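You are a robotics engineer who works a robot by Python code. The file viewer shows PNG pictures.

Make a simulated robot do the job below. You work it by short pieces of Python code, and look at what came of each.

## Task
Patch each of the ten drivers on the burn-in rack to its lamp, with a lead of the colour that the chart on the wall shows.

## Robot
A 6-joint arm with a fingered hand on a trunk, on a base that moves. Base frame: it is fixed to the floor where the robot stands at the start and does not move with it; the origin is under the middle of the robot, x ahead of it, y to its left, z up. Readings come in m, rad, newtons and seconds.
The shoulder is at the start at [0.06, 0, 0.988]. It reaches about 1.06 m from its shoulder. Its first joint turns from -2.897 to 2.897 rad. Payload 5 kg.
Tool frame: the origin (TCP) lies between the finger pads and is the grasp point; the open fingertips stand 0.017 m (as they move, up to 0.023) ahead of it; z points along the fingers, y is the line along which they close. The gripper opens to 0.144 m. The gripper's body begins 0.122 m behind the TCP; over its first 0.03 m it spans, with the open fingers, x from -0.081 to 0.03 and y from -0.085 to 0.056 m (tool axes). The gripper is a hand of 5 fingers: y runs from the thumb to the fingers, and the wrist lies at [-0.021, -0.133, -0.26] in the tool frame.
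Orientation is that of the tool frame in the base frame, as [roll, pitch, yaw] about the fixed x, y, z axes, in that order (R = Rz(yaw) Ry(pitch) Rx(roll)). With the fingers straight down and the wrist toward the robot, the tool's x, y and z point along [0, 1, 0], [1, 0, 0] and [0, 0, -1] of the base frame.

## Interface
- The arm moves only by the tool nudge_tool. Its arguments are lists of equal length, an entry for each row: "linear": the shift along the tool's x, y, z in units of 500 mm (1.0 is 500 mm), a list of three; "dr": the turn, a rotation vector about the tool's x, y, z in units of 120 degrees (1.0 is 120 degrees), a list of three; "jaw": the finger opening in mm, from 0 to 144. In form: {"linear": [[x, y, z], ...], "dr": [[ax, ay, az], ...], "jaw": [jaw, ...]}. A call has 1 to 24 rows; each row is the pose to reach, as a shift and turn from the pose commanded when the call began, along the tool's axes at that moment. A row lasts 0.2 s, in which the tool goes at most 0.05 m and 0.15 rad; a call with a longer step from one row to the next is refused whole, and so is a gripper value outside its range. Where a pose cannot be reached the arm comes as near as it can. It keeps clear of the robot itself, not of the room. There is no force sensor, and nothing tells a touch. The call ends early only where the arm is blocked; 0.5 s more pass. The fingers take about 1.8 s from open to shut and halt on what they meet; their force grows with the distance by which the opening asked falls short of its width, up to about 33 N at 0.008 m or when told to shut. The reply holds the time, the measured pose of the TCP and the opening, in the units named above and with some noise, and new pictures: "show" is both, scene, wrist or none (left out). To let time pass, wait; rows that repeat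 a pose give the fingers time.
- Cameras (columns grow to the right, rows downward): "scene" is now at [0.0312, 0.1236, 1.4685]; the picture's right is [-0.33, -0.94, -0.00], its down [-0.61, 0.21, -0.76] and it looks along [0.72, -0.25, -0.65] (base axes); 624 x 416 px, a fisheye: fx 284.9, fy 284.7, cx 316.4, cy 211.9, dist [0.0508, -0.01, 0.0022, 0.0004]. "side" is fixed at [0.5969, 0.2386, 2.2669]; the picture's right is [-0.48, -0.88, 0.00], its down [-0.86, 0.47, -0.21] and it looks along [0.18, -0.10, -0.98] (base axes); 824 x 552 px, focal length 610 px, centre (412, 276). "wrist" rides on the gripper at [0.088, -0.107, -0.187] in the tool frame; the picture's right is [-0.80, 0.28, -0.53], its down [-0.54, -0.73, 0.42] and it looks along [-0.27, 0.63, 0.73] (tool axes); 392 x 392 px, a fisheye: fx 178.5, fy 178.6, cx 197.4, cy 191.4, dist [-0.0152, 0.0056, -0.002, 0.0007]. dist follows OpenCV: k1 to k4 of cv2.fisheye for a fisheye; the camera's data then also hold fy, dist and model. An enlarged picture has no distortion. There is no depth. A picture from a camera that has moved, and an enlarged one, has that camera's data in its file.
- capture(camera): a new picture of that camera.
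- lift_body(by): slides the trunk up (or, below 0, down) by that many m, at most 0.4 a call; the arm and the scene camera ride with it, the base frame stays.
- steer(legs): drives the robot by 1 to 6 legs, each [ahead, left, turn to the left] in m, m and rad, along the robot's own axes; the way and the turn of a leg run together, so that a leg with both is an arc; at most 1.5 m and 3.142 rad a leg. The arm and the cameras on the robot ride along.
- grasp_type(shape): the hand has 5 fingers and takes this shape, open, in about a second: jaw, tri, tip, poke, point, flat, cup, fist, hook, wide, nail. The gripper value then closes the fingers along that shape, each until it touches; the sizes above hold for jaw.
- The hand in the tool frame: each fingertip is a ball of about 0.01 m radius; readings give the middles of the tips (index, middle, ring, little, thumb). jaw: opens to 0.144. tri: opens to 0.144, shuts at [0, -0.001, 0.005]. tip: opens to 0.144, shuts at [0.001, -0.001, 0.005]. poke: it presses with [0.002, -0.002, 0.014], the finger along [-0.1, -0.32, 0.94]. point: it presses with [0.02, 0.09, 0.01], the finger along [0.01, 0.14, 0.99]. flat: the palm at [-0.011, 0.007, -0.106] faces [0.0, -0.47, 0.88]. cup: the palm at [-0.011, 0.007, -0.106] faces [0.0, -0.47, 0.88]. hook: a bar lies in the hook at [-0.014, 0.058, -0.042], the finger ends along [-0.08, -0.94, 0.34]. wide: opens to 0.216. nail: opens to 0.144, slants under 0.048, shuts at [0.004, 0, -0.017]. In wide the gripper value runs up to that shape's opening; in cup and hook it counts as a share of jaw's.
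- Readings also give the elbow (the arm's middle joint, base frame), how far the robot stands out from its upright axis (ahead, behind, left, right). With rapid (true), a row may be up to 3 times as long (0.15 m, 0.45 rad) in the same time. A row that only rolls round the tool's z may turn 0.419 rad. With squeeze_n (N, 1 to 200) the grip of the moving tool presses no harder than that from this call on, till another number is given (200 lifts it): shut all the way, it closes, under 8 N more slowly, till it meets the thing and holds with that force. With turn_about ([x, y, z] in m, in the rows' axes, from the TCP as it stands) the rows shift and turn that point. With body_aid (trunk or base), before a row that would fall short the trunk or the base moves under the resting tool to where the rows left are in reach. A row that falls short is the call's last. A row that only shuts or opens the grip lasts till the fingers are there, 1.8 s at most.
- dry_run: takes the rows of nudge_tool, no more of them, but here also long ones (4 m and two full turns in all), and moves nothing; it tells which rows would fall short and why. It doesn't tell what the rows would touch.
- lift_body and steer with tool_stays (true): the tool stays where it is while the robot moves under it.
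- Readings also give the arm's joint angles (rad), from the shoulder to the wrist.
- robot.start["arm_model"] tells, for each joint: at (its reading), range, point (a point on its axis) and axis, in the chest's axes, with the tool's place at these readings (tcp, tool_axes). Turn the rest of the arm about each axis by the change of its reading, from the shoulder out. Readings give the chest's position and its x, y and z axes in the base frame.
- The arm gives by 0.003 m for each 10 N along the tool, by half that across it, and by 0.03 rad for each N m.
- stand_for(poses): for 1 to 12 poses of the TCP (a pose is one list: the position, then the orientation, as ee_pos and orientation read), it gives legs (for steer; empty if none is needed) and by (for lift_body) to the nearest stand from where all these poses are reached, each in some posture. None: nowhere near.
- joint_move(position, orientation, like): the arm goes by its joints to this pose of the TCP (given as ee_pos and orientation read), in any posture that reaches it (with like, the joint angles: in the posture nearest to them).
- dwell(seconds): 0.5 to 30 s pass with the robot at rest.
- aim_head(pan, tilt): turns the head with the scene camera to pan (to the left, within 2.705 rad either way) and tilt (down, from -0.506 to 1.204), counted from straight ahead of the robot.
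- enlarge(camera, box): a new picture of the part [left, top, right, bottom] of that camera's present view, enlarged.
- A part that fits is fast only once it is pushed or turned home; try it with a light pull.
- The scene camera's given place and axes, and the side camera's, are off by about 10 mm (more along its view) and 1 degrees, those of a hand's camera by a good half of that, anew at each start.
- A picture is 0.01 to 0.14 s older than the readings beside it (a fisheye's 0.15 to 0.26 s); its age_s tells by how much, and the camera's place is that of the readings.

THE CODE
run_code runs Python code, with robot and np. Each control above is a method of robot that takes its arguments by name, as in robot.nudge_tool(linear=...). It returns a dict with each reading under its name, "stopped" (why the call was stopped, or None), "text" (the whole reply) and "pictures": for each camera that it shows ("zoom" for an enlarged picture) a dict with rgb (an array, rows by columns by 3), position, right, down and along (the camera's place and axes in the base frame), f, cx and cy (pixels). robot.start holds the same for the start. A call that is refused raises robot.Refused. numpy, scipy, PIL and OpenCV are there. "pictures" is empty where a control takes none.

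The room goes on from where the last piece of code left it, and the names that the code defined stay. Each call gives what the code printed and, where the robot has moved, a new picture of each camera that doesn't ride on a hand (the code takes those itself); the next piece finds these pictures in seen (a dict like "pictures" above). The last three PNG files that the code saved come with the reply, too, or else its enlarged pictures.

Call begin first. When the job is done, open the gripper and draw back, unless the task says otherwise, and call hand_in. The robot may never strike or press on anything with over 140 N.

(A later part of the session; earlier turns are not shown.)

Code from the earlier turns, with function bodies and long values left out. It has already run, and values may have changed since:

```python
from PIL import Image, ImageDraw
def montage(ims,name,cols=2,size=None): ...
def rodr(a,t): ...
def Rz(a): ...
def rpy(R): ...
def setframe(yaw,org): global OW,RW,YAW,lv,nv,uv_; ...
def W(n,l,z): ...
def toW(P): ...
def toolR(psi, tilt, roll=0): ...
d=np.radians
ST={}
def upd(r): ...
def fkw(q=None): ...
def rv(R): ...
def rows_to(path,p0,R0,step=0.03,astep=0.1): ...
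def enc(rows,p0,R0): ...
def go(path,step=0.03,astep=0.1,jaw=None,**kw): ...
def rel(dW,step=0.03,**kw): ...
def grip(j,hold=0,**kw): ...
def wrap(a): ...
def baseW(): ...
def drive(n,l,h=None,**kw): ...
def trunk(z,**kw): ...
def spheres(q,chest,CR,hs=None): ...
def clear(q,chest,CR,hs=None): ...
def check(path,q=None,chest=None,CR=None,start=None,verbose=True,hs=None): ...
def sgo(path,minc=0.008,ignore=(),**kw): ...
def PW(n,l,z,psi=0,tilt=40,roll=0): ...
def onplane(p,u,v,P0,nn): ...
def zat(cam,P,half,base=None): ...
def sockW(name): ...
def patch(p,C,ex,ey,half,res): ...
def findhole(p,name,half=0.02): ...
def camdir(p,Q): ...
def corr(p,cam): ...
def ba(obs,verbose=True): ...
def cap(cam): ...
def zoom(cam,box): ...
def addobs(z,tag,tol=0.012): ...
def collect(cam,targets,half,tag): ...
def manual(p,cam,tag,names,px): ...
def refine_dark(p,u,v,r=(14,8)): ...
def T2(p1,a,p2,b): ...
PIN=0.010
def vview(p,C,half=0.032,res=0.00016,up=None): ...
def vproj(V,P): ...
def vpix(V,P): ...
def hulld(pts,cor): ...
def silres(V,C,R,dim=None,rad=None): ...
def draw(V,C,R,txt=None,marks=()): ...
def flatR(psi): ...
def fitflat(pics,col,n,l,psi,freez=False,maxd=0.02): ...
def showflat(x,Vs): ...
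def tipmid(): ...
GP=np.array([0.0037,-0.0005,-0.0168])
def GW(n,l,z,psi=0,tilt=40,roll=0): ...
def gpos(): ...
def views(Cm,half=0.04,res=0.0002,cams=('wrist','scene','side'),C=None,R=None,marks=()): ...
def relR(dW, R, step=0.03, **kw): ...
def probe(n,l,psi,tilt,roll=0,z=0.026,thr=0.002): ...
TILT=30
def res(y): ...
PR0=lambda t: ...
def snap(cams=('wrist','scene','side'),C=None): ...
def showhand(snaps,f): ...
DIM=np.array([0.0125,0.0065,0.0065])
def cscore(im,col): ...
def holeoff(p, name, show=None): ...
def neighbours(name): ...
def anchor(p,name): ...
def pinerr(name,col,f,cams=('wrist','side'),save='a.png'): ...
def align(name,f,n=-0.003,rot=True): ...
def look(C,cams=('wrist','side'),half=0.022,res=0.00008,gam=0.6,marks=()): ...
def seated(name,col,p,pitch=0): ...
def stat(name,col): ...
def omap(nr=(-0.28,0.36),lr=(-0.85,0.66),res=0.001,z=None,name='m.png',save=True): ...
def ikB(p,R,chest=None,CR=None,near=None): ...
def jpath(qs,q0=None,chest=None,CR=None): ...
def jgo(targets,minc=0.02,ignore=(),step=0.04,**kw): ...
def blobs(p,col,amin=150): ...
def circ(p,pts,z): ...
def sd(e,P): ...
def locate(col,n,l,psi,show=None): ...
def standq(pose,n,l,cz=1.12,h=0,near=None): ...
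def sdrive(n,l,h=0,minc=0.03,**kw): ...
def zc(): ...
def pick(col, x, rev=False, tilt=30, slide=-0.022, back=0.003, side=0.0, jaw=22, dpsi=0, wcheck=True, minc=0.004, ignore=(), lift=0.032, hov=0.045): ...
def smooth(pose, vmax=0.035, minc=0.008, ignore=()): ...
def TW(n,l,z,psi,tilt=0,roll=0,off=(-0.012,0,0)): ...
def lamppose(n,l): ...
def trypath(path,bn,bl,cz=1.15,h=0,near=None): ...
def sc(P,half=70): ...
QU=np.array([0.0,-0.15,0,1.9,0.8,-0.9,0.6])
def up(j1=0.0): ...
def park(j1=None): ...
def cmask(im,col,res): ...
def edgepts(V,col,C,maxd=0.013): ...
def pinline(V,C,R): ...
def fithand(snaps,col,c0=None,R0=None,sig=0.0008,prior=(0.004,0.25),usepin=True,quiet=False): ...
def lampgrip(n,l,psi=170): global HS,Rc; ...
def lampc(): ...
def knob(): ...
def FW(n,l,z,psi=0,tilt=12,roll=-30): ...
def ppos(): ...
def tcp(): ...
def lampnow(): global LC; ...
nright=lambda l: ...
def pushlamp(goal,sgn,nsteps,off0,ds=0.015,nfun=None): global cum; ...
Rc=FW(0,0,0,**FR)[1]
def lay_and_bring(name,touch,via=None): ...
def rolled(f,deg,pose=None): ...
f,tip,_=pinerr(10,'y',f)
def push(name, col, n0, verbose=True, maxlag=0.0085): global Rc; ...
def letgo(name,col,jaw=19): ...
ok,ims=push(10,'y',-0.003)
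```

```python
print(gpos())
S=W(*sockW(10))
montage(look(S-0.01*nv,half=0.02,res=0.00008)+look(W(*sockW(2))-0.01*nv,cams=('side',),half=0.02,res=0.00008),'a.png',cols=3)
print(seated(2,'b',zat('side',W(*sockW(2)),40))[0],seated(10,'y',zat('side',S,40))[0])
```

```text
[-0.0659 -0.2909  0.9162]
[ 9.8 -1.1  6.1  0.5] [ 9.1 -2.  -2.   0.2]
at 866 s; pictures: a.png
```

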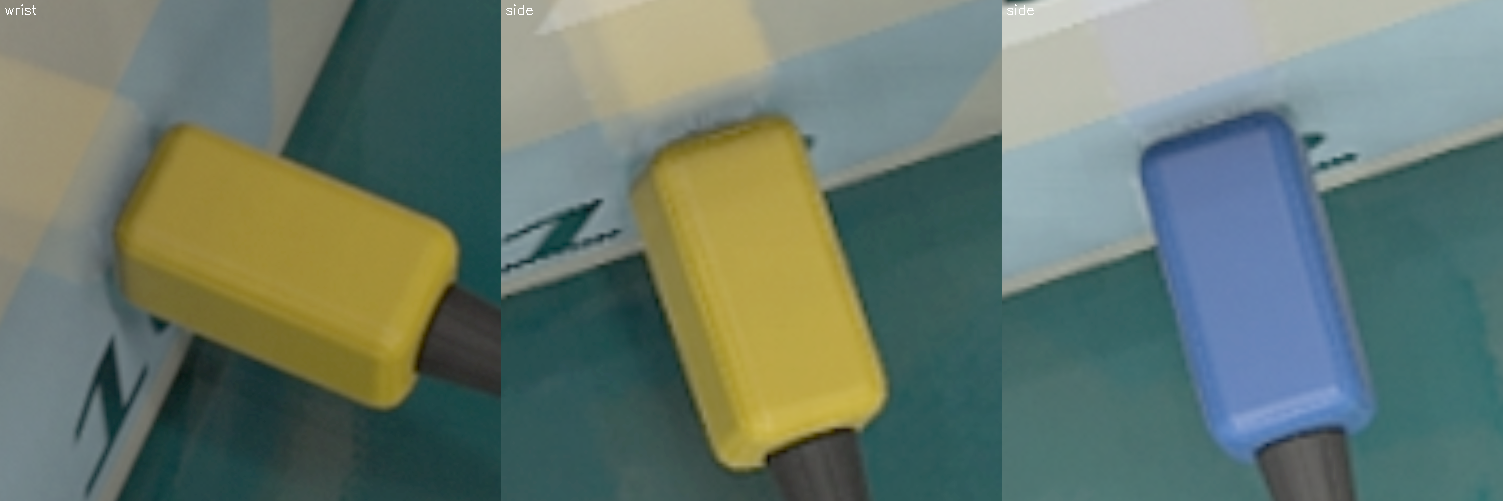

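```python
def reseat(name,col,roll=0,pull=0.0015,tilt=30):
    global Rc
    s=sockW(name);S=W(*s);Rc=toolR(0,d(tilt),d(roll))
    grip(21,squeeze_n=8)
    sgo([GW(-0.03,s[1],s[2]+0.03,0,tilt,roll),GW(-0.0175,s[1]-0.0005,s[2]+0.002,0,tilt,roll)],step=0.006,minc=0.0)
    grip(0,squeeze_n=10);grip(0,hold=1,squeeze_n=33);db=cap('side')
    def gp(): return (gpos()+toW(fkw()[0]+fkw()[1]@GP))/2
    g0=gp();cum=0
    for dn,dl in ((0.005,0.001),(0.003,0.0005),(0.0015,0),(-0.0095,-0.0015),(-pull,0),(pull,0)):
        relR([dn,dl,0],Rc,step=0.002);cum+=dn;print('lag %.1f'%((cum-(gp()-g0)[0])*1000),seated(name,col,zat('side',S,40,db))[0])
    return letgo(name,col)
im=reseat(10,'y')
montage(look(S-0.01*nv,half=0.02,res=0.00008),'a.png',cols=2)
```

```text
lag 4.6 [ 9.6  1.1 -8.  -0.1]
lag 6.6 [ 9.9  1.5 -8.6 -0.1]
lag 7.6 [ 9.9  1.4 -8.2 -0.1]
lag -0.7 [ 9.9  1.3 -8.2 -0.1]
lag -1.7 [ 9.9  1.2 -7.9 -0.1]
lag -0.5 [ 9.8  1.3 -8.  -0.1]
10 after release [ 9.4 -1.  -1.2  0.2]
at 881 s; pictures: scene, side, a.png
```

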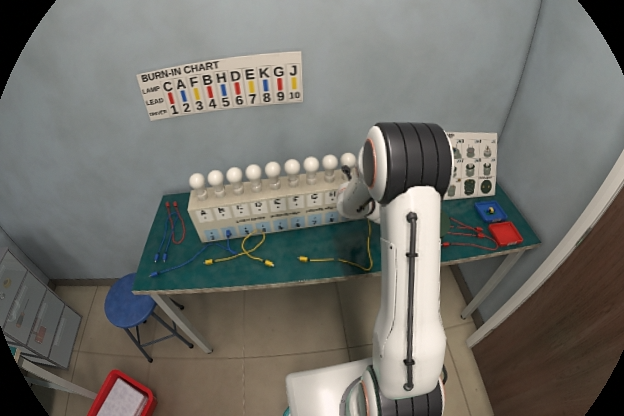

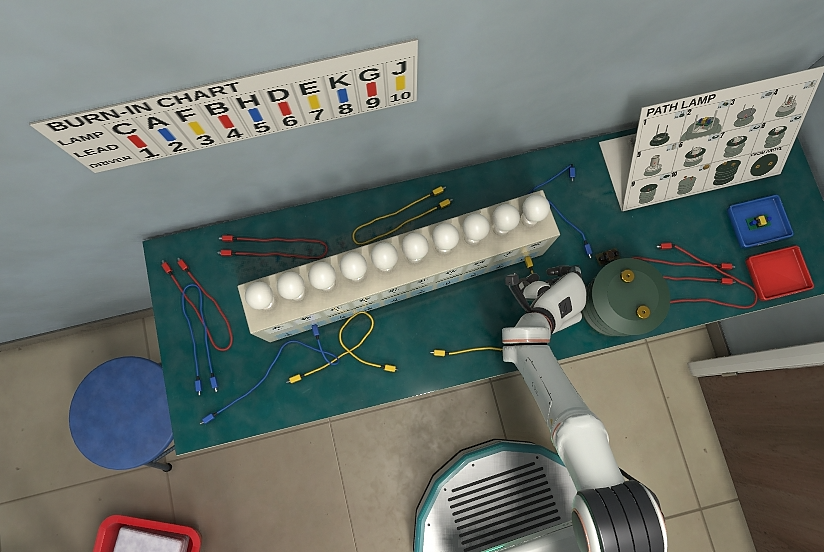

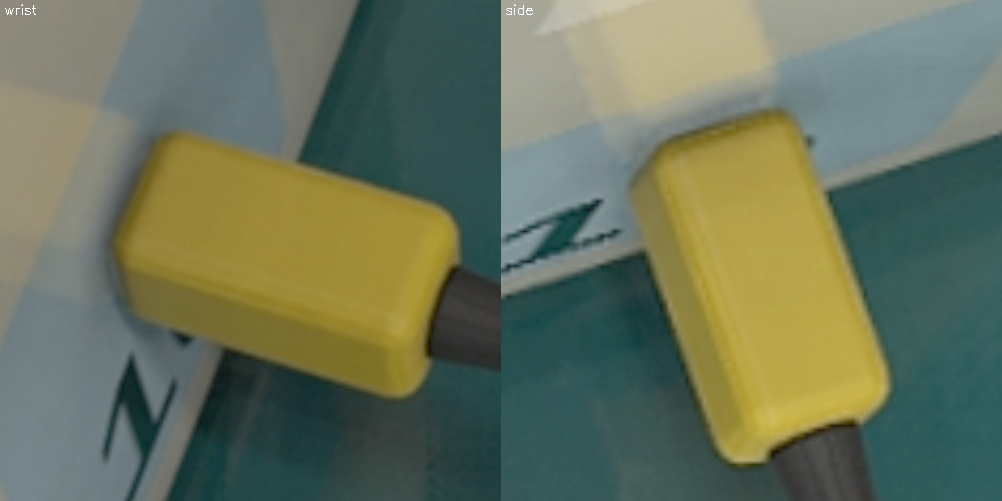

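```python
sgo([GW(-0.1,-0.28,1.02,0,40)])
up(-0.2)
print(sdrive(-0.76,-0.42))
jgo([np.r_[-0.8,QU[1:]]])
x=locate('r',-0.06,-0.63,78);print(x)
o=omap((-0.3,0.1),(-0.9,-0.2),0.001,save=False)
jgo([QU,GW(x[0]-0.02,x[1]-0.035,0.99,x[3],35)])
ims=pick('r',x,tilt=30,slide=0,back=0.004)
sn=snap(('wrist','side'));f=fithand(sn,'r');montage([o]+showhand(sn,f),'a.png',cols=3,size=330)
```

```text
[-0.7619 -0.4174 -0.2795]
[-0.0739 -0.6399  0.806  76.6068  0.2394]
wrist-side diff mm [1.9 1.4] -0.5 res 0.19
land 0.0127 down 0.0116 xy err [-0.7  0.6] rot [0.004 0.001 0.003]
gap 0.0142 0.0075
in hand(2 views): ctr(a,left,up) [ 3.7 -0.6 -1.3] roll,pitchdown,yawleft [0.4 2.1 1.9] offs [-0.9  2. ] pins [(0.4, 7.0), (0.1, 3.8)]
at 916 s; pictures: scene, side, a.png
```

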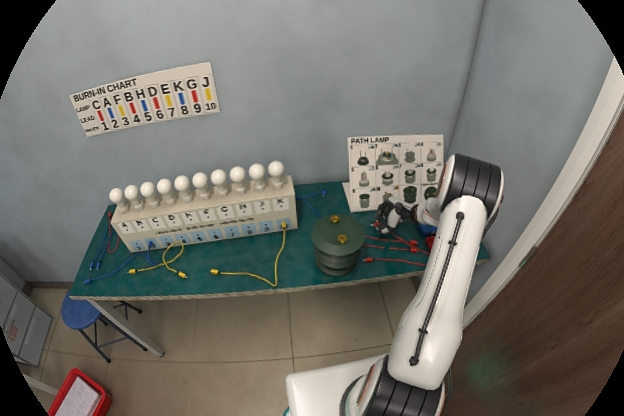

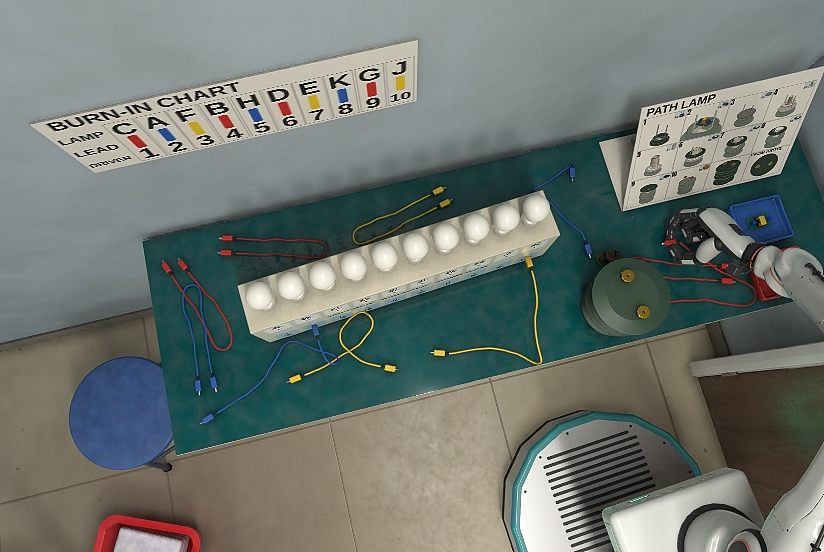

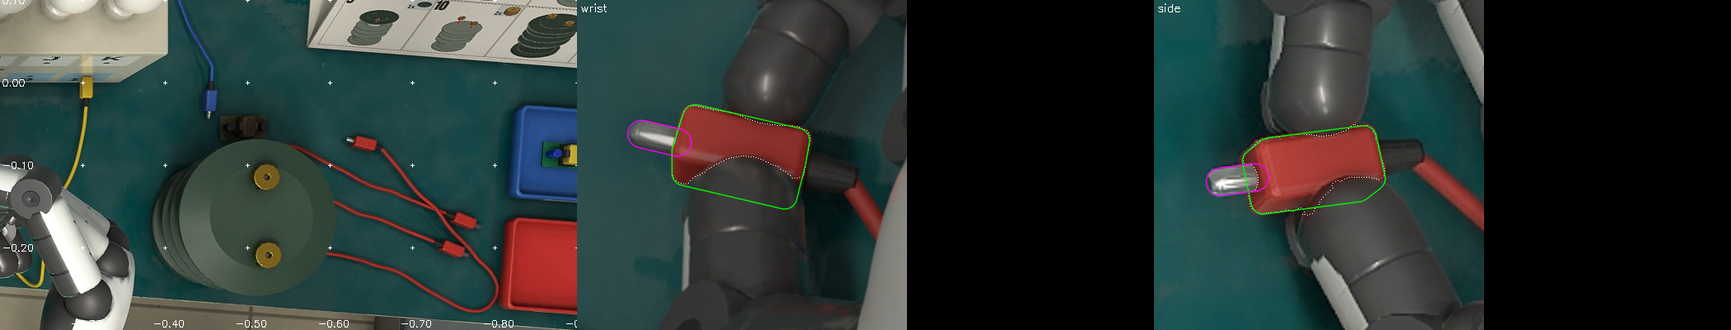

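```python
g=gpos()
jgo([GW(-0.10,-0.66,0.95,70,42),GW(-0.13,-0.67,1.08,30,58),GW(-0.13,-0.66,1.22,0,58)],step=0.02,ignore=('table',))
sgo([GW(-0.13,-0.64,1.40,0,60)],step=0.012)
smooth(GW(-0.12,-0.6,1.56,0,62))
print(sdrive(-0.76,-0.1),gpos())
def lay(name,touch,mid=None,roll=0):
    s=sockW(name);hn,hl=touch[0]+0.045,touch[1]
    if gpos()[2]>1.42: smooth(GW(hn,hl,gpos()[2],0,62))
    smooth(GW(hn,hl,1.37,0,60));sgo([GW(hn,hl,1.325,0,60)],step=0.01);upd(robot.dwell(seconds=1))
    sg=np.sign(s[1]-hl)
    pth=[GW(hn,hl+sg*0.10,1.28,0,58),GW(min((hn-0.09)/2,-0.05),hl+0.65*(s[1]-hl),1.15,0,50)] if mid is None else mid
    sgo(pth+[GW(-0.09,s[1],s[2]+0.14,0,35),GW(-0.07,s[1],s[2]+0.02,0,TILT,roll/2),GW(-0.038,s[1],s[2]+0.003,0,TILT,roll)],step=0.015,minc=0.004)
lay(9,(-0.055,0.07),roll=-18)
grip(0,hold=1,squeeze_n=33)
f,tip,_=pinerr(9,'r',f)
```

```text
[-0.7566 -0.0983 -0.3941] [-0.1188 -0.2847  1.5605]
wrist [('9', [0.0, -0.1], 0.99)]
in hand(2 views): ctr(a,left,up) [ 4.3  1.3 -3.3] roll,pitchdown,yawleft [4.9 1.  3.8] offs [ 0.  -0.2] pins [(0.1, 6.4), (0.2, 6.7)]
tip rel. hole (n,l,z) mm [-10.2   1.7  -2.2] axis yaw/pitch-up deg [ 3.4 -1.7]
at 960 s; pictures: scene, side, a.png
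```

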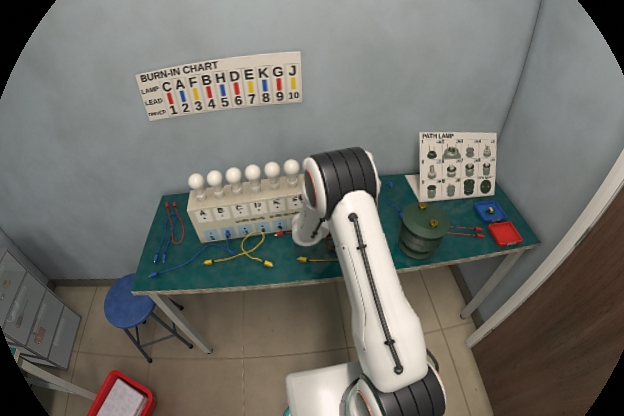

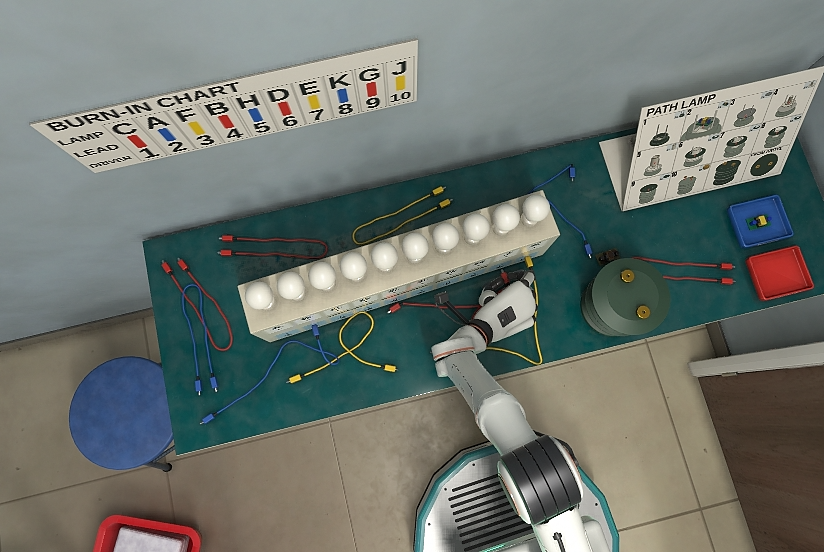

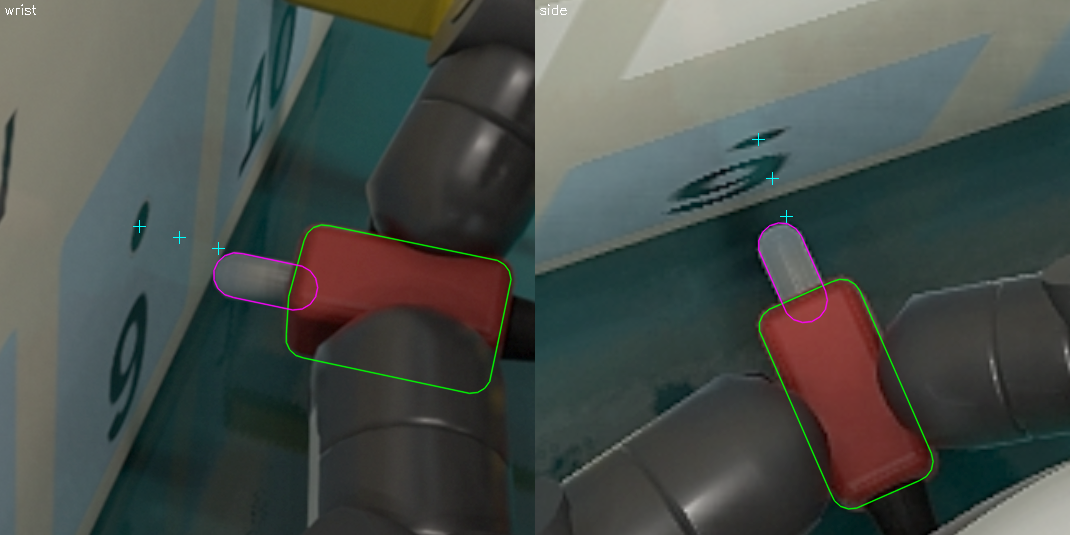

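```python
def push(name,col,n0,verbose=True,maxlag=0.009):
    global Rc
    Rc=ST['R'].copy();db=cap('side');S=W(*sockW(name));ims=[];log=[]
    def gp(): return (gpos()+toW(fkw()[0]+fkw()[1]@GP))/2
    g0=gp();cum=np.zeros(3);x=None;home=0
    def step(dn,dl=0,dz=0):
        nonlocal cum
        relR([dn,dl,dz],Rc,step=0.0015);cum=cum+[dn,dl,dz];lag=cum[0]-(gp()-g0)[0]
        x,V,ps=seated(name,col,zat('side',S,40,db));ims.append(draw(V,*ps))
        log.append('%.1f/%.1f/%s'%((cum[0]+n0)*1000,lag*1000,'-' if x is None else '%.1f/%.0f'%(x[0],x[1])))
        return x,lag
    def done(ok,msg=''):
        print(name,'cmd/lag/depth/yaw:',' '.join(log),msg);PS.update(cum=cum,g0=g0,n0=n0);return ok,ims
    x,lag=step(0.004-n0,0.0004)
    for k in range(13):
        if x is None: return done(False,'plug not seen')
        dl=np.clip(d(x[1])*0.022,-0.002,0.002)
        if x[0]>=9.5:
            home+=1
            if (home>=2 and lag>0.0065) or home>=4 or lag>0.008: break
        if lag>maxlag: return done(False,'too stiff')
        if k==1 and x[0]<1.2: return done(False,'not entering')
        dn=0.0025 if abs(x[1])<4.5 else 0.001
        if x[0]>=9.5: dn=0.0018
        x,lag=step(dn,dl+(0.0003 if k<2 else 0))
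    ok=x is not None and x[0]>=9.5
    x,lag=step(-lag-0.001,-0.3*cum[1])
    return done(ok and x is not None and x[0]>=9.4)
PS={}
def finish(name,col,f,unroll=18,pre=[]):
    sgo([rolled(f,unroll,align(name,f,n=-0.003))],step=0.004,minc=0.001)
    ok,ims=push(name,col,-0.003)
    if ok: ims.append(letgo(name,col))
    montage(ims[-5:],'b.png',cols=5,size=280);return ok
print(finish(9,'r',f))
sgo([GW(-0.1,-0.2,1.02,0,40)]);park(1.0)
upd(robot.aim_head(pan=-0.1,tilt=0.85))
o=omap((-0.3,0.05),(-0.55,0.35),0.001)
```

```text
9 cmd/lag/depth/yaw: 4.0/2.1/2.3/-0 6.5/3.2/3.9/1 9.0/3.7/4.9/1 11.5/2.6/7.8/2 14.0/4.5/9.4/1 16.5/6.4/9.5/0 18.3/8.4/9.7/0 8.9/-0.5/9.7/1 
9 after release [ 9.5 -0.6 -3.2  0.2]
True
at 981 s; pictures: scene, side, b.png, m.png
```

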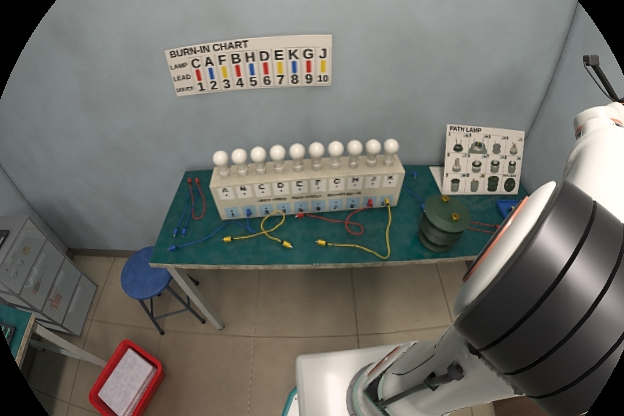

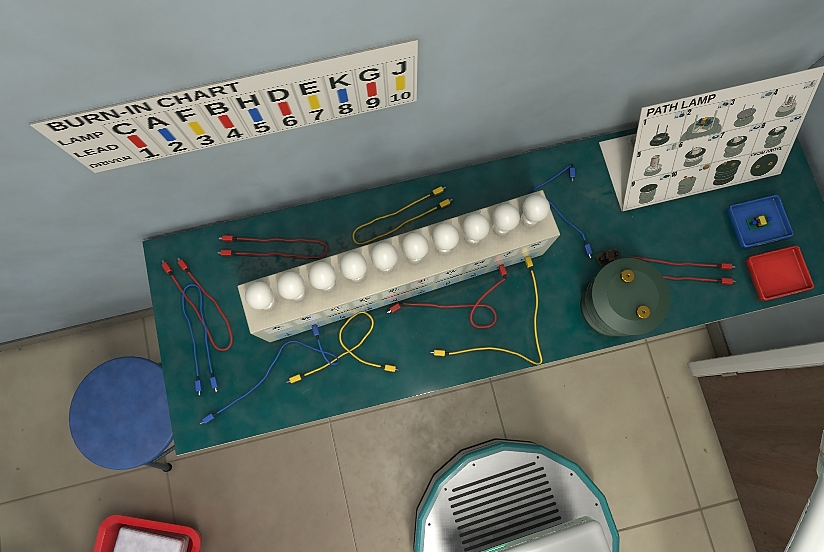

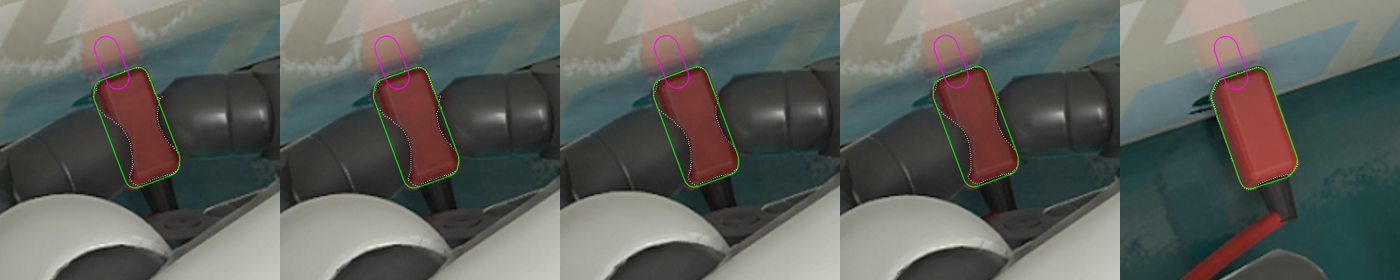

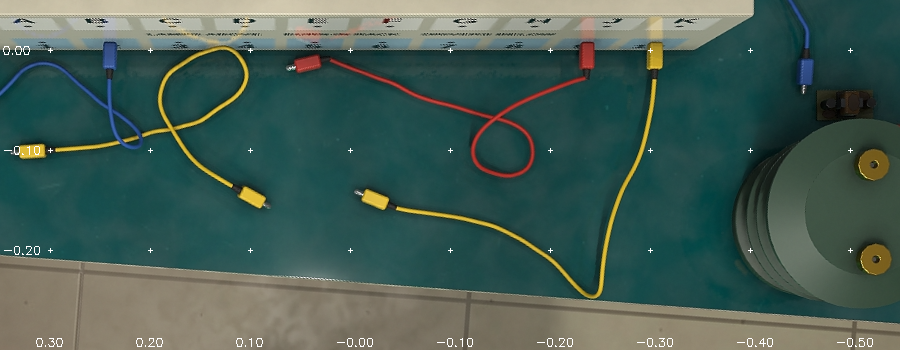

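```python
x=locate('y',-0.149,-0.025,67);print(x)
jgo([QU,GW(x[0]-0.02,x[1]-0.035,0.97,x[3],38)])
ims=pick('y',x,tilt=30,slide=0,back=0.004)
sn=snap(('wrist','side'));f=fithand(sn,'y')
def toupper(name,roll=-18,mid=[]):
    s=sockW(name)
    jgo(mid+[GW(-0.12,s[1]+0.03,0.97,10,35)],step=0.02,ignore=('table',))
    sgo([GW(-0.07,s[1],s[2]+0.012,0,TILT,roll/2),GW(-0.038,s[1],s[2]+0.003,0,TILT,roll)],step=0.015,minc=0.004)
    grip(0,hold=1,squeeze_n=33)
toupper('J',mid=[GW(-0.15,-0.06,0.92,45,35)])
f,tip,_=pinerr('J','y',f)
```

```text
[-0.1492 -0.0244  0.806  67.6695  0.2494]
wrist-side diff mm [1.5 0.3] -0.0 res 0.12
land 0.013 down 0.0125 xy err [-1.7 -0.6] rot [-0.001 -0.002 -0.004]
gap 0.0138 0.0076
in hand(2 views): ctr(a,left,up) [ 5.6  2.6 -2.7] roll,pitchdown,yawleft [ 0.9 -2.1  5.7] offs [ 0.4 -1.4] pins [(0.3, 4.7), (0.4, 4.6)]
wrist [('J', [-0.1, 0.0], 0.99)]
in hand(2 views): ctr(a,left,up) [ 7.   0.6 -3.9] roll,pitchdown,yawleft [12.6 -4.6  5.5] offs [0.3 0. ] pins [(0.7, 3.6), (1.6, 6.4)]
tip rel. hole (n,l,z) mm [-8.4  3.  -0.3] axis yaw/pitch-up deg [6.2 3.3]
at 1009 s; pictures: scene, side, a.png
```

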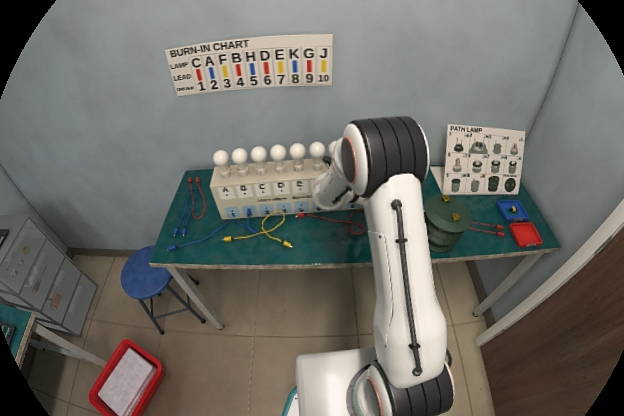

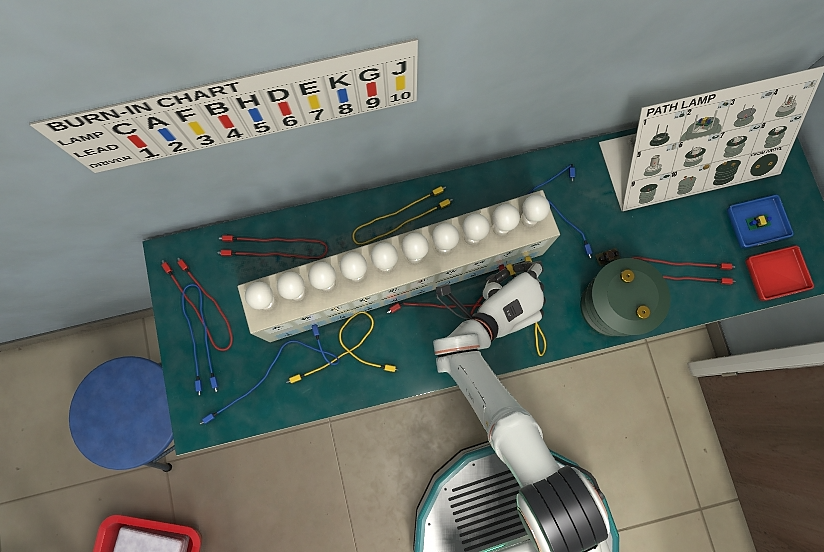

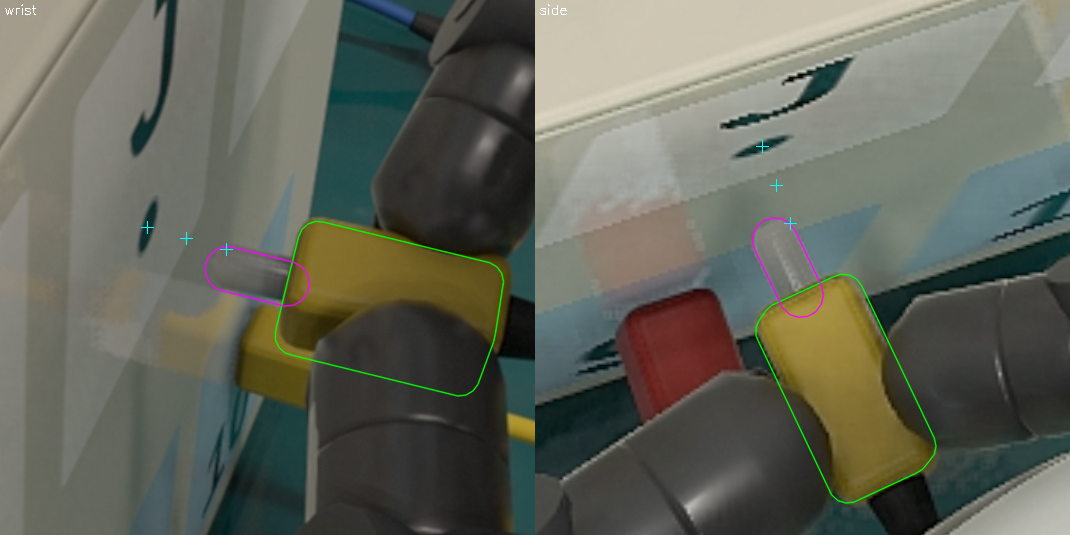

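```python
sgo([rolled(f,-10,align('J',f,n=-0.007))],step=0.004,minc=0.001)
f,tip,_=pinerr('J','y',f)
```

```text
wrist [('J', [0.1, 1.1], 0.97), ('K', [0.2, 0.8], 0.98)]
in hand(2 views): ctr(a,left,up) [ 4.9 -0.2 -2.7] roll,pitchdown,yawleft [8.8 3.6 3.8] offs [0.1 0.1] pins [(0.0, 6.3), (1.6, 8.3)]
tip rel. hole (n,l,z) mm [-7.4 -2.  -1.2] axis yaw/pitch-up deg [-4.7 -7.2]
at 1010 s; pictures: scene, side, a.png
```

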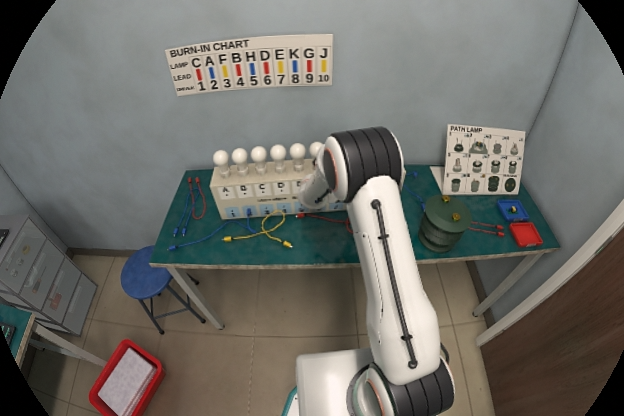

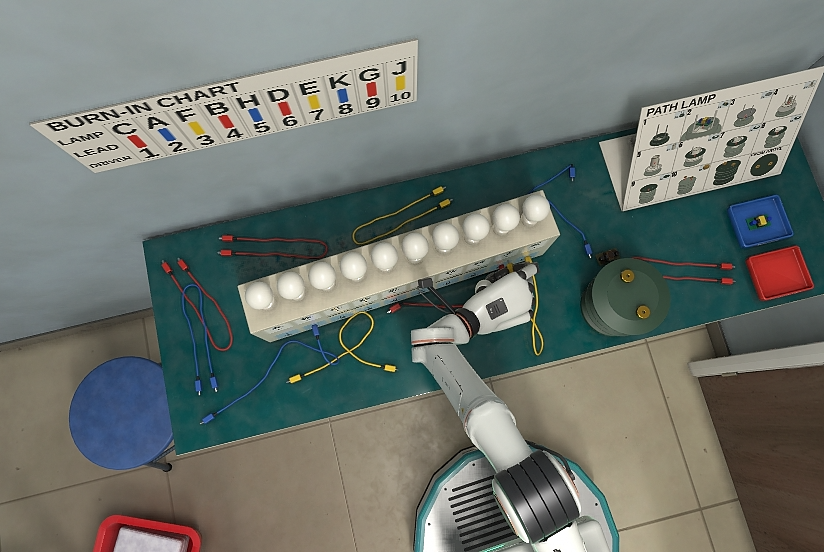

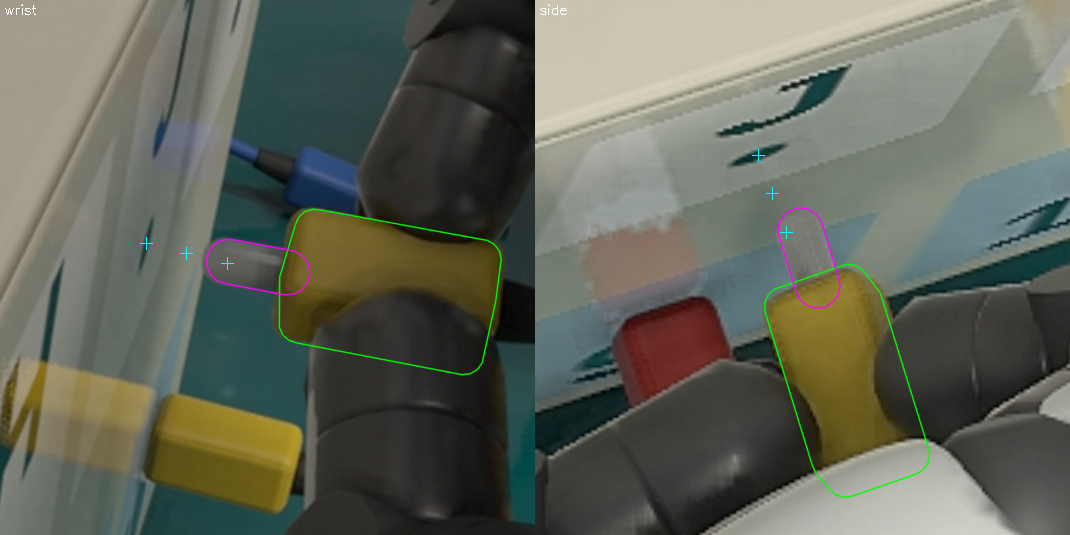

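```python
HSN=list(sn)
def pinerr(name,col,f,cams=('wrist','side'),save='a.png'):
    S=W(*sockW(name));C=ST['p']+ST['R']@f[0]
    sn=snap(cams,C=(C+S)/2);anch=True
    for s in sn:
        if s['cam']!='side':
            s['pic'],info=anchor(s['pic'],name);anch=bool(info)
    old=[dict(s,cam='old') for s in HSN[-4:]];HSN.extend(sn)
    P0=PR0(TILT)@rodr(np.array([0,1.,0]),d(-2))@Rz(d(2.5))
    fa=fithand(sn+old,col,f[0],P0,sig=0.001,prior=(0.004,np.array([0.12,0.04,0.07])),quiet=True)
    f2=fithand(sn,col,*fa,sig=0.00025,prior=(0.004,0.004))
    C=ST['p']+ST['R']@f2[0];R=ST['R']@f2[1];tip=toW(C+R[:,0]*(DIM[0]+PIN))-sockW(name);ax=R[:,0]@RW
    print('anchored' if anch else 'NOT ANCHORED','tip rel. hole (n,l,z) mm',(tip*1000).round(1),'axis yaw/pitch-up deg',np.degrees([np.arctan2(ax[1],ax[0]),np.arcsin(ax[2])]).round(1))
    ims=[]
    for s in sn:
        V=vview(s['pic'],(C+S)/2,0.03,0.00014);ims.append(draw(V,C+s['off'],R,s['cam'],marks=[S,S-nv*0.005,S-nv*0.01]))
    if save: montage(ims,save,cols=len(ims))
    PS['anch']=anch
    return f2,tip,ims
f,tip,i1=pinerr('J','y',f,save=None)
sgo([rolled(f,22,align('J',f,n=-0.007))],step=0.004,minc=0.001)
f,tip,i2=pinerr('J','y',f,save=None);montage(i1+i2,'a.png',cols=4)
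```

```text
in hand(2 views): ctr(a,left,up) [ 5.1 -0.5 -3.5] roll,pitchdown,yawleft [ 0.3 -1.5  5.6] offs [0.1 0. ] pins [(-0.3, 7.4), (-0.1, 7.2)]
anchored tip rel. hole (n,l,z) mm [-7.1 -1.3 -0.4] axis yaw/pitch-up deg [-1.1 -3.7]
in hand(2 views): ctr(a,left,up) [ 7.4 -1.8 -2.2] roll,pitchdown,yawleft [ 2.  -1.   5.8] offs [0.5 0.2] pins [(-0.7, 7.1), (1.2, 3.1)]
NOT ANCHORED tip rel. hole (n,l,z) mm [-6.1 -0.4  1.5] axis yaw/pitch-up deg [ 0.2 -0.1]
at 1012 s; pictures: scene, side, a.png
```

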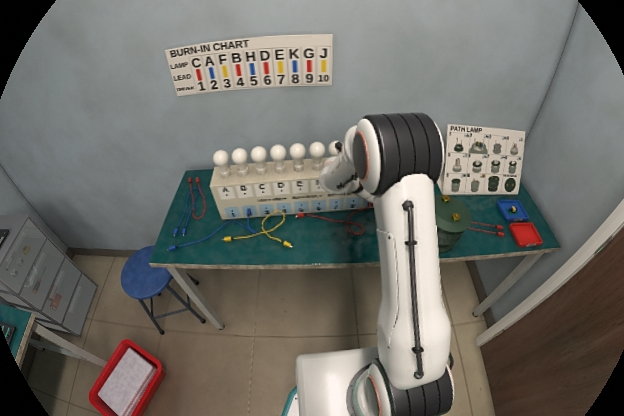

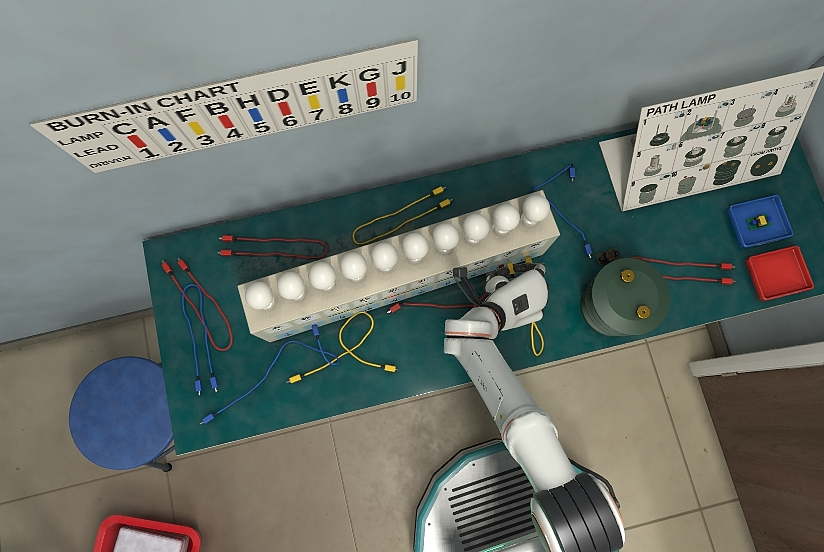

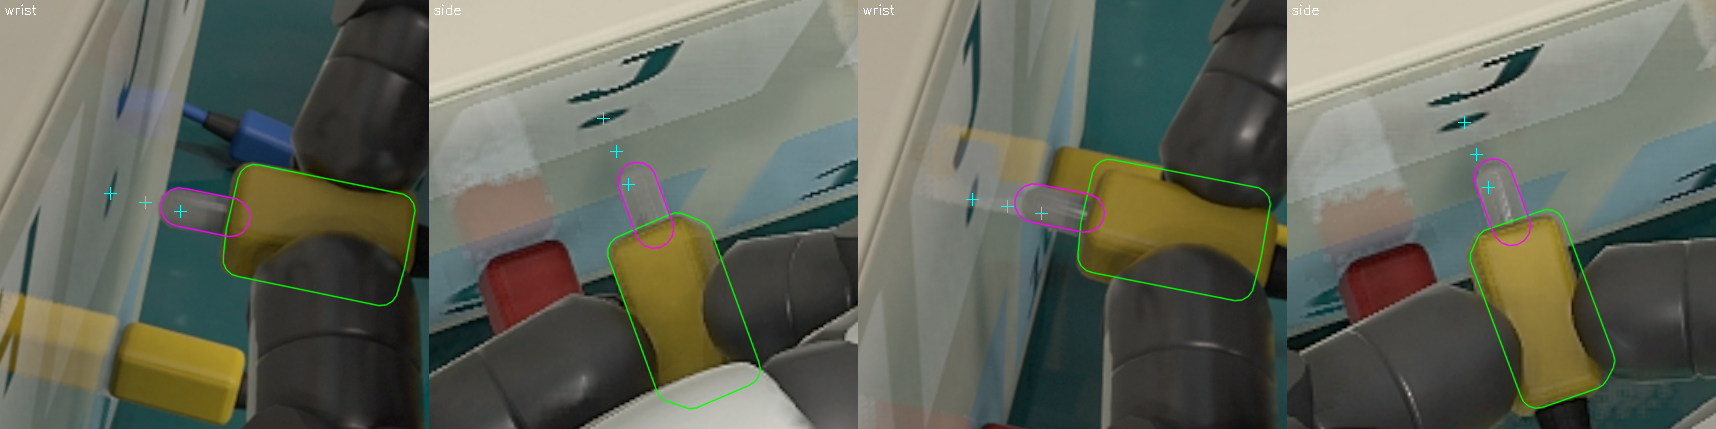

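```python
import inspect
print(gpos(), ST.keys())
```

```text
[-0.0358 -0.2244  0.9371] dict_keys(['r', 'p', 'R', 'q', 'base', 'chest', 'CR', 'tips', 'gap', 'jaw'])
at 1012 s; pictures: none, as the robot has not moved
```

```python
relR([0.004,0,0],ST['R'].copy())
ok,ims=push('J','y',-0.003)
print(ok)
if ok: ims.append(letgo('J','y'))
montage(ims[-5:],'b.png',cols=5,size=280)
```

```text
J cmd/lag/depth/yaw: 4.0/1.8/2.6/-2 6.5/2.4/3.4/-2 9.0/4.0/4.5/-1 11.5/5.3/5.6/1 14.0/4.7/9.7/1 15.8/6.1/9.9/1 17.6/7.4/10.0/1 9.2/0.2/10.0/-1 
True
J after release [  9.9  -1.7 -15.1  -0.1]
at 1023 s; pictures: scene, side, b.png
```

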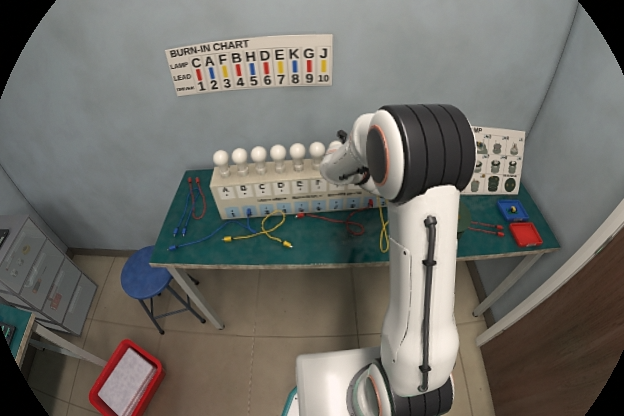

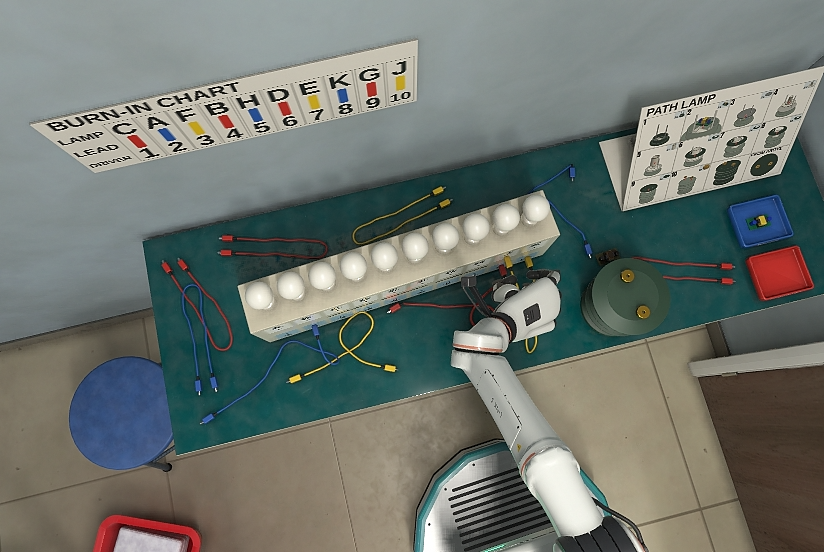

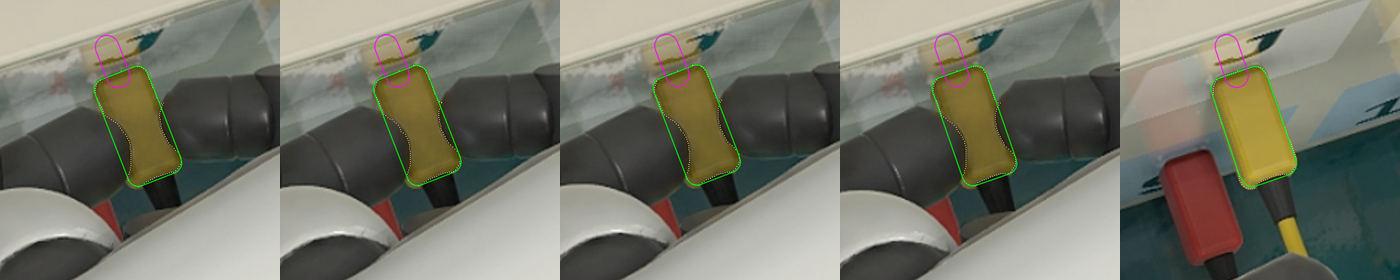

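```python
sgo([GW(-0.14,-0.22,1.08,0,40)])
park(1.1)
o=omap()
```

```text
at 1031 s; pictures: scene, side, m.png
```

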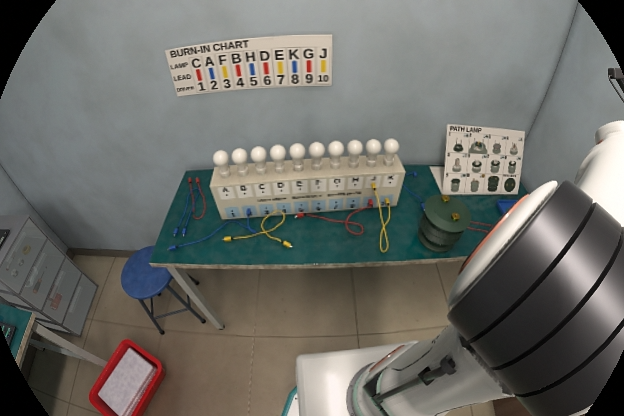

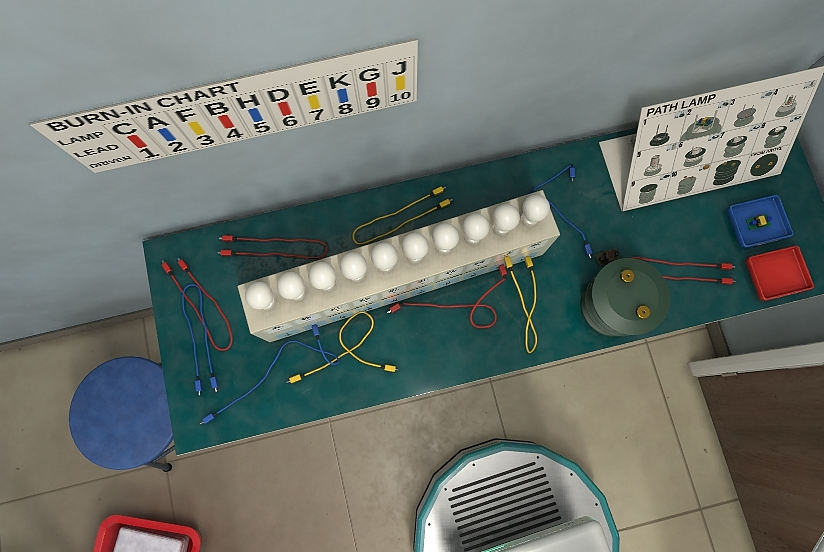

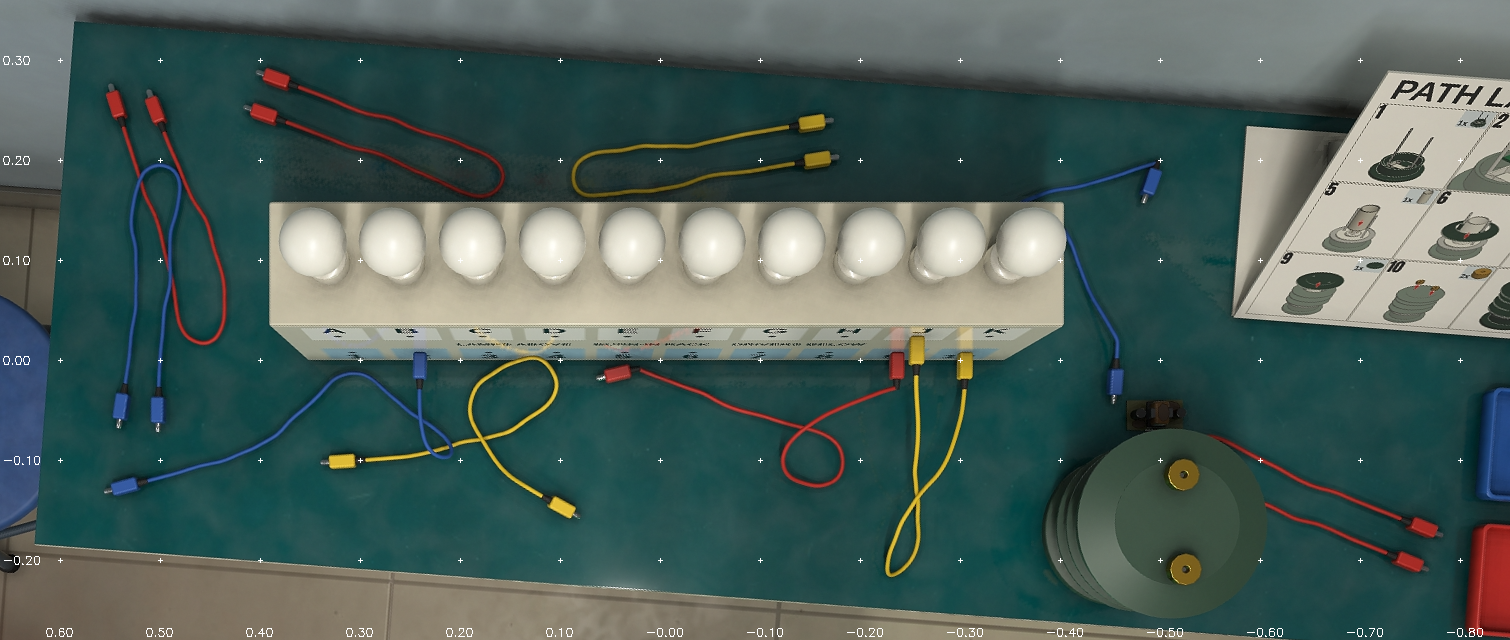

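```python
ims=[zat('scene',W(-0.05,-0.17,0.85),40)['rgb']]
Image.fromarray(ims[0]).save('a.png')
print(baseW(),ST['chest'])
show=[]
xa=locate('b',-0.05,0.503,180,show);xb=locate('b',-0.048,0.54,175,show);print(xa,xb)
montage(show,'b.png',cols=4)
for bn,bl in [(-0.76,0.3),(-0.76,0.4),(-0.8,0.35),(-0.72,0.35)]:
    trypath([GW(-0.08,0.503,0.97,0,30),GW(-0.05,0.503,0.81,0,30),GW(-0.05,0.503,0.9,0,30),GW(-0.1,0.48,1.1,0,45),GW(-0.2,0.36,1.3,0,55),GW(-0.2,0.2,1.15,0,50),GW(-0.17,0.0,0.95,0,35),GW(-0.17,-0.05,0.82,0,30)],bn,bl)
```

```text
[-0.7566 -0.0988 -0.3941] [0.0588 0.1501 1.1507]
[ -0.0498   0.5013   0.806  178.9453   0.1443] [ -0.0463   0.5378   0.806  171.2809   0.15  ]
(-0.76, 0.3, 1.15) [-0.61  0.66  1.63  2.58 -1.32  0.13] ik True jump 0.09 lim [2.21 1.05 0.09 0.28 1.4  2.42] j6 -0.51 {'table': (-0.001, 'h0')}
(-0.76, 0.4, 1.15) [-0.46  0.54  1.82  2.41 -1.15  0.08] ik True jump 0.13 lim [2.18 1.05 0.11 0.45 1.68 2.48] j6 -0.37 {'table': (-0.001, 'h0')}
(-0.8, 0.35, 1.15) [-0.5   0.67  1.6   2.52 -1.24  0.04] ik True jump 0.1 lim [2.3  1.03 0.2  0.35 1.6  2.6 ] j6 -0.43 {'table': (-0.001, 'h0')}
(-0.72, 0.35, 1.15) [-0.58  0.52  1.86  2.49 -1.23  0.18] ik False jump 0.13 lim [2.21 0.97 0.   0.37 1.46 2.33] j6 -0.45 {'table': (-0.001, 'h0')}
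at 1031 s; pictures: a.png, b.png
```

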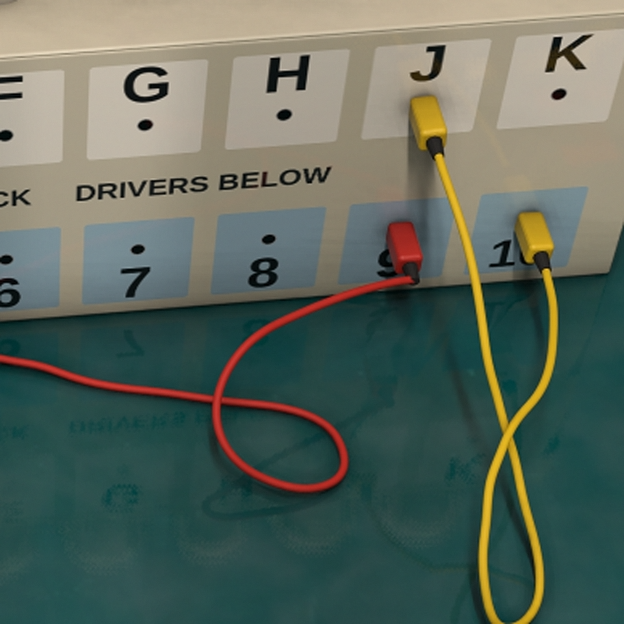

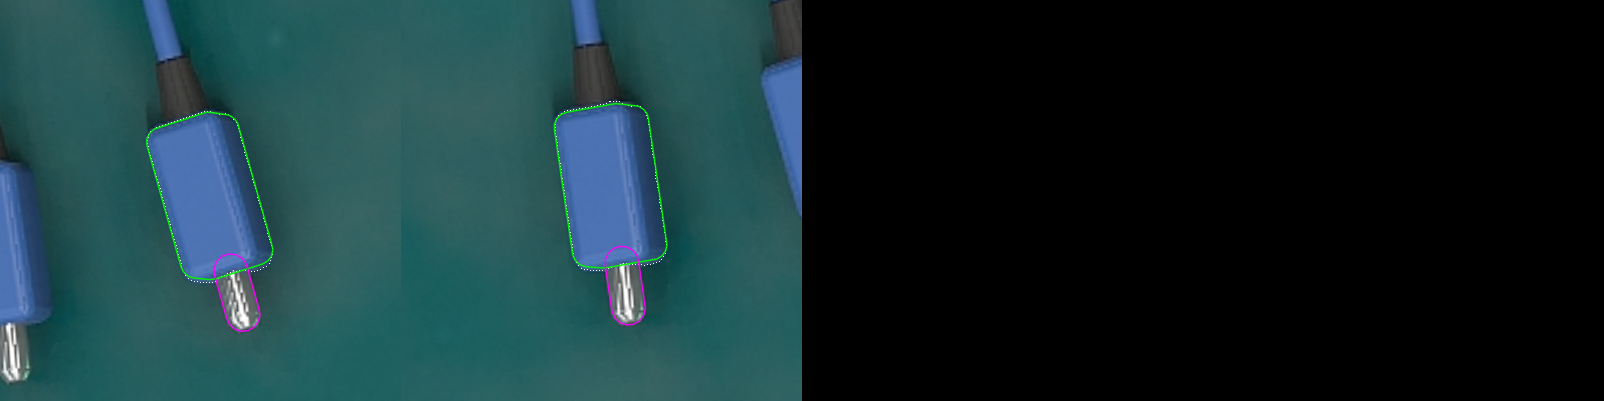

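```python
up(0)
sdrive(-0.8,0.35)
print(baseW(),ST['chest'])
jgo([GW(-0.1,0.54,0.97,-8,35)])
ims=pick('b',xb,rev=True,tilt=30,slide=-0.02,back=0.0,side=0.002)
ims+=look(ST['p']+ST['R']@GP,half=0.04,res=0.0002)
montage(ims,'a.png',cols=3)
```

```text
[-0.7964  0.3489 -0.5087] [0.0989 0.5999 1.1513]
wrist-side diff mm [-0.5 -1.5] 0.4 res 0.07
land 0.0169 down 0.0153 xy err [-3.1 -0.7] rot [-0.002 -0.024 -0.002]
Traceback (most recent call last):
  File "code118", line 5, in <module>
    ims=pick('b',xb,rev=True,tilt=30,slide=-0.02,back=0.0,side=0.002)
  File "code48", line 23, in pick
    relR([0,0,0.03],Rc,step=0.01);ims+=look(W(*x[:3]),half=0.04,res=0.0002);montage(ims,'a.png',cols=3);raise RuntimeError('tips did not reach the bench')
                                                                                                        ^^^^^^^^^^^^^^^^^^^^^^^^^^^^^^^^^^^^^^^^^^^^^^^^^^
RuntimeError: tips did not reach the bench
at 1052 s; pictures: scene, side, a.png
```

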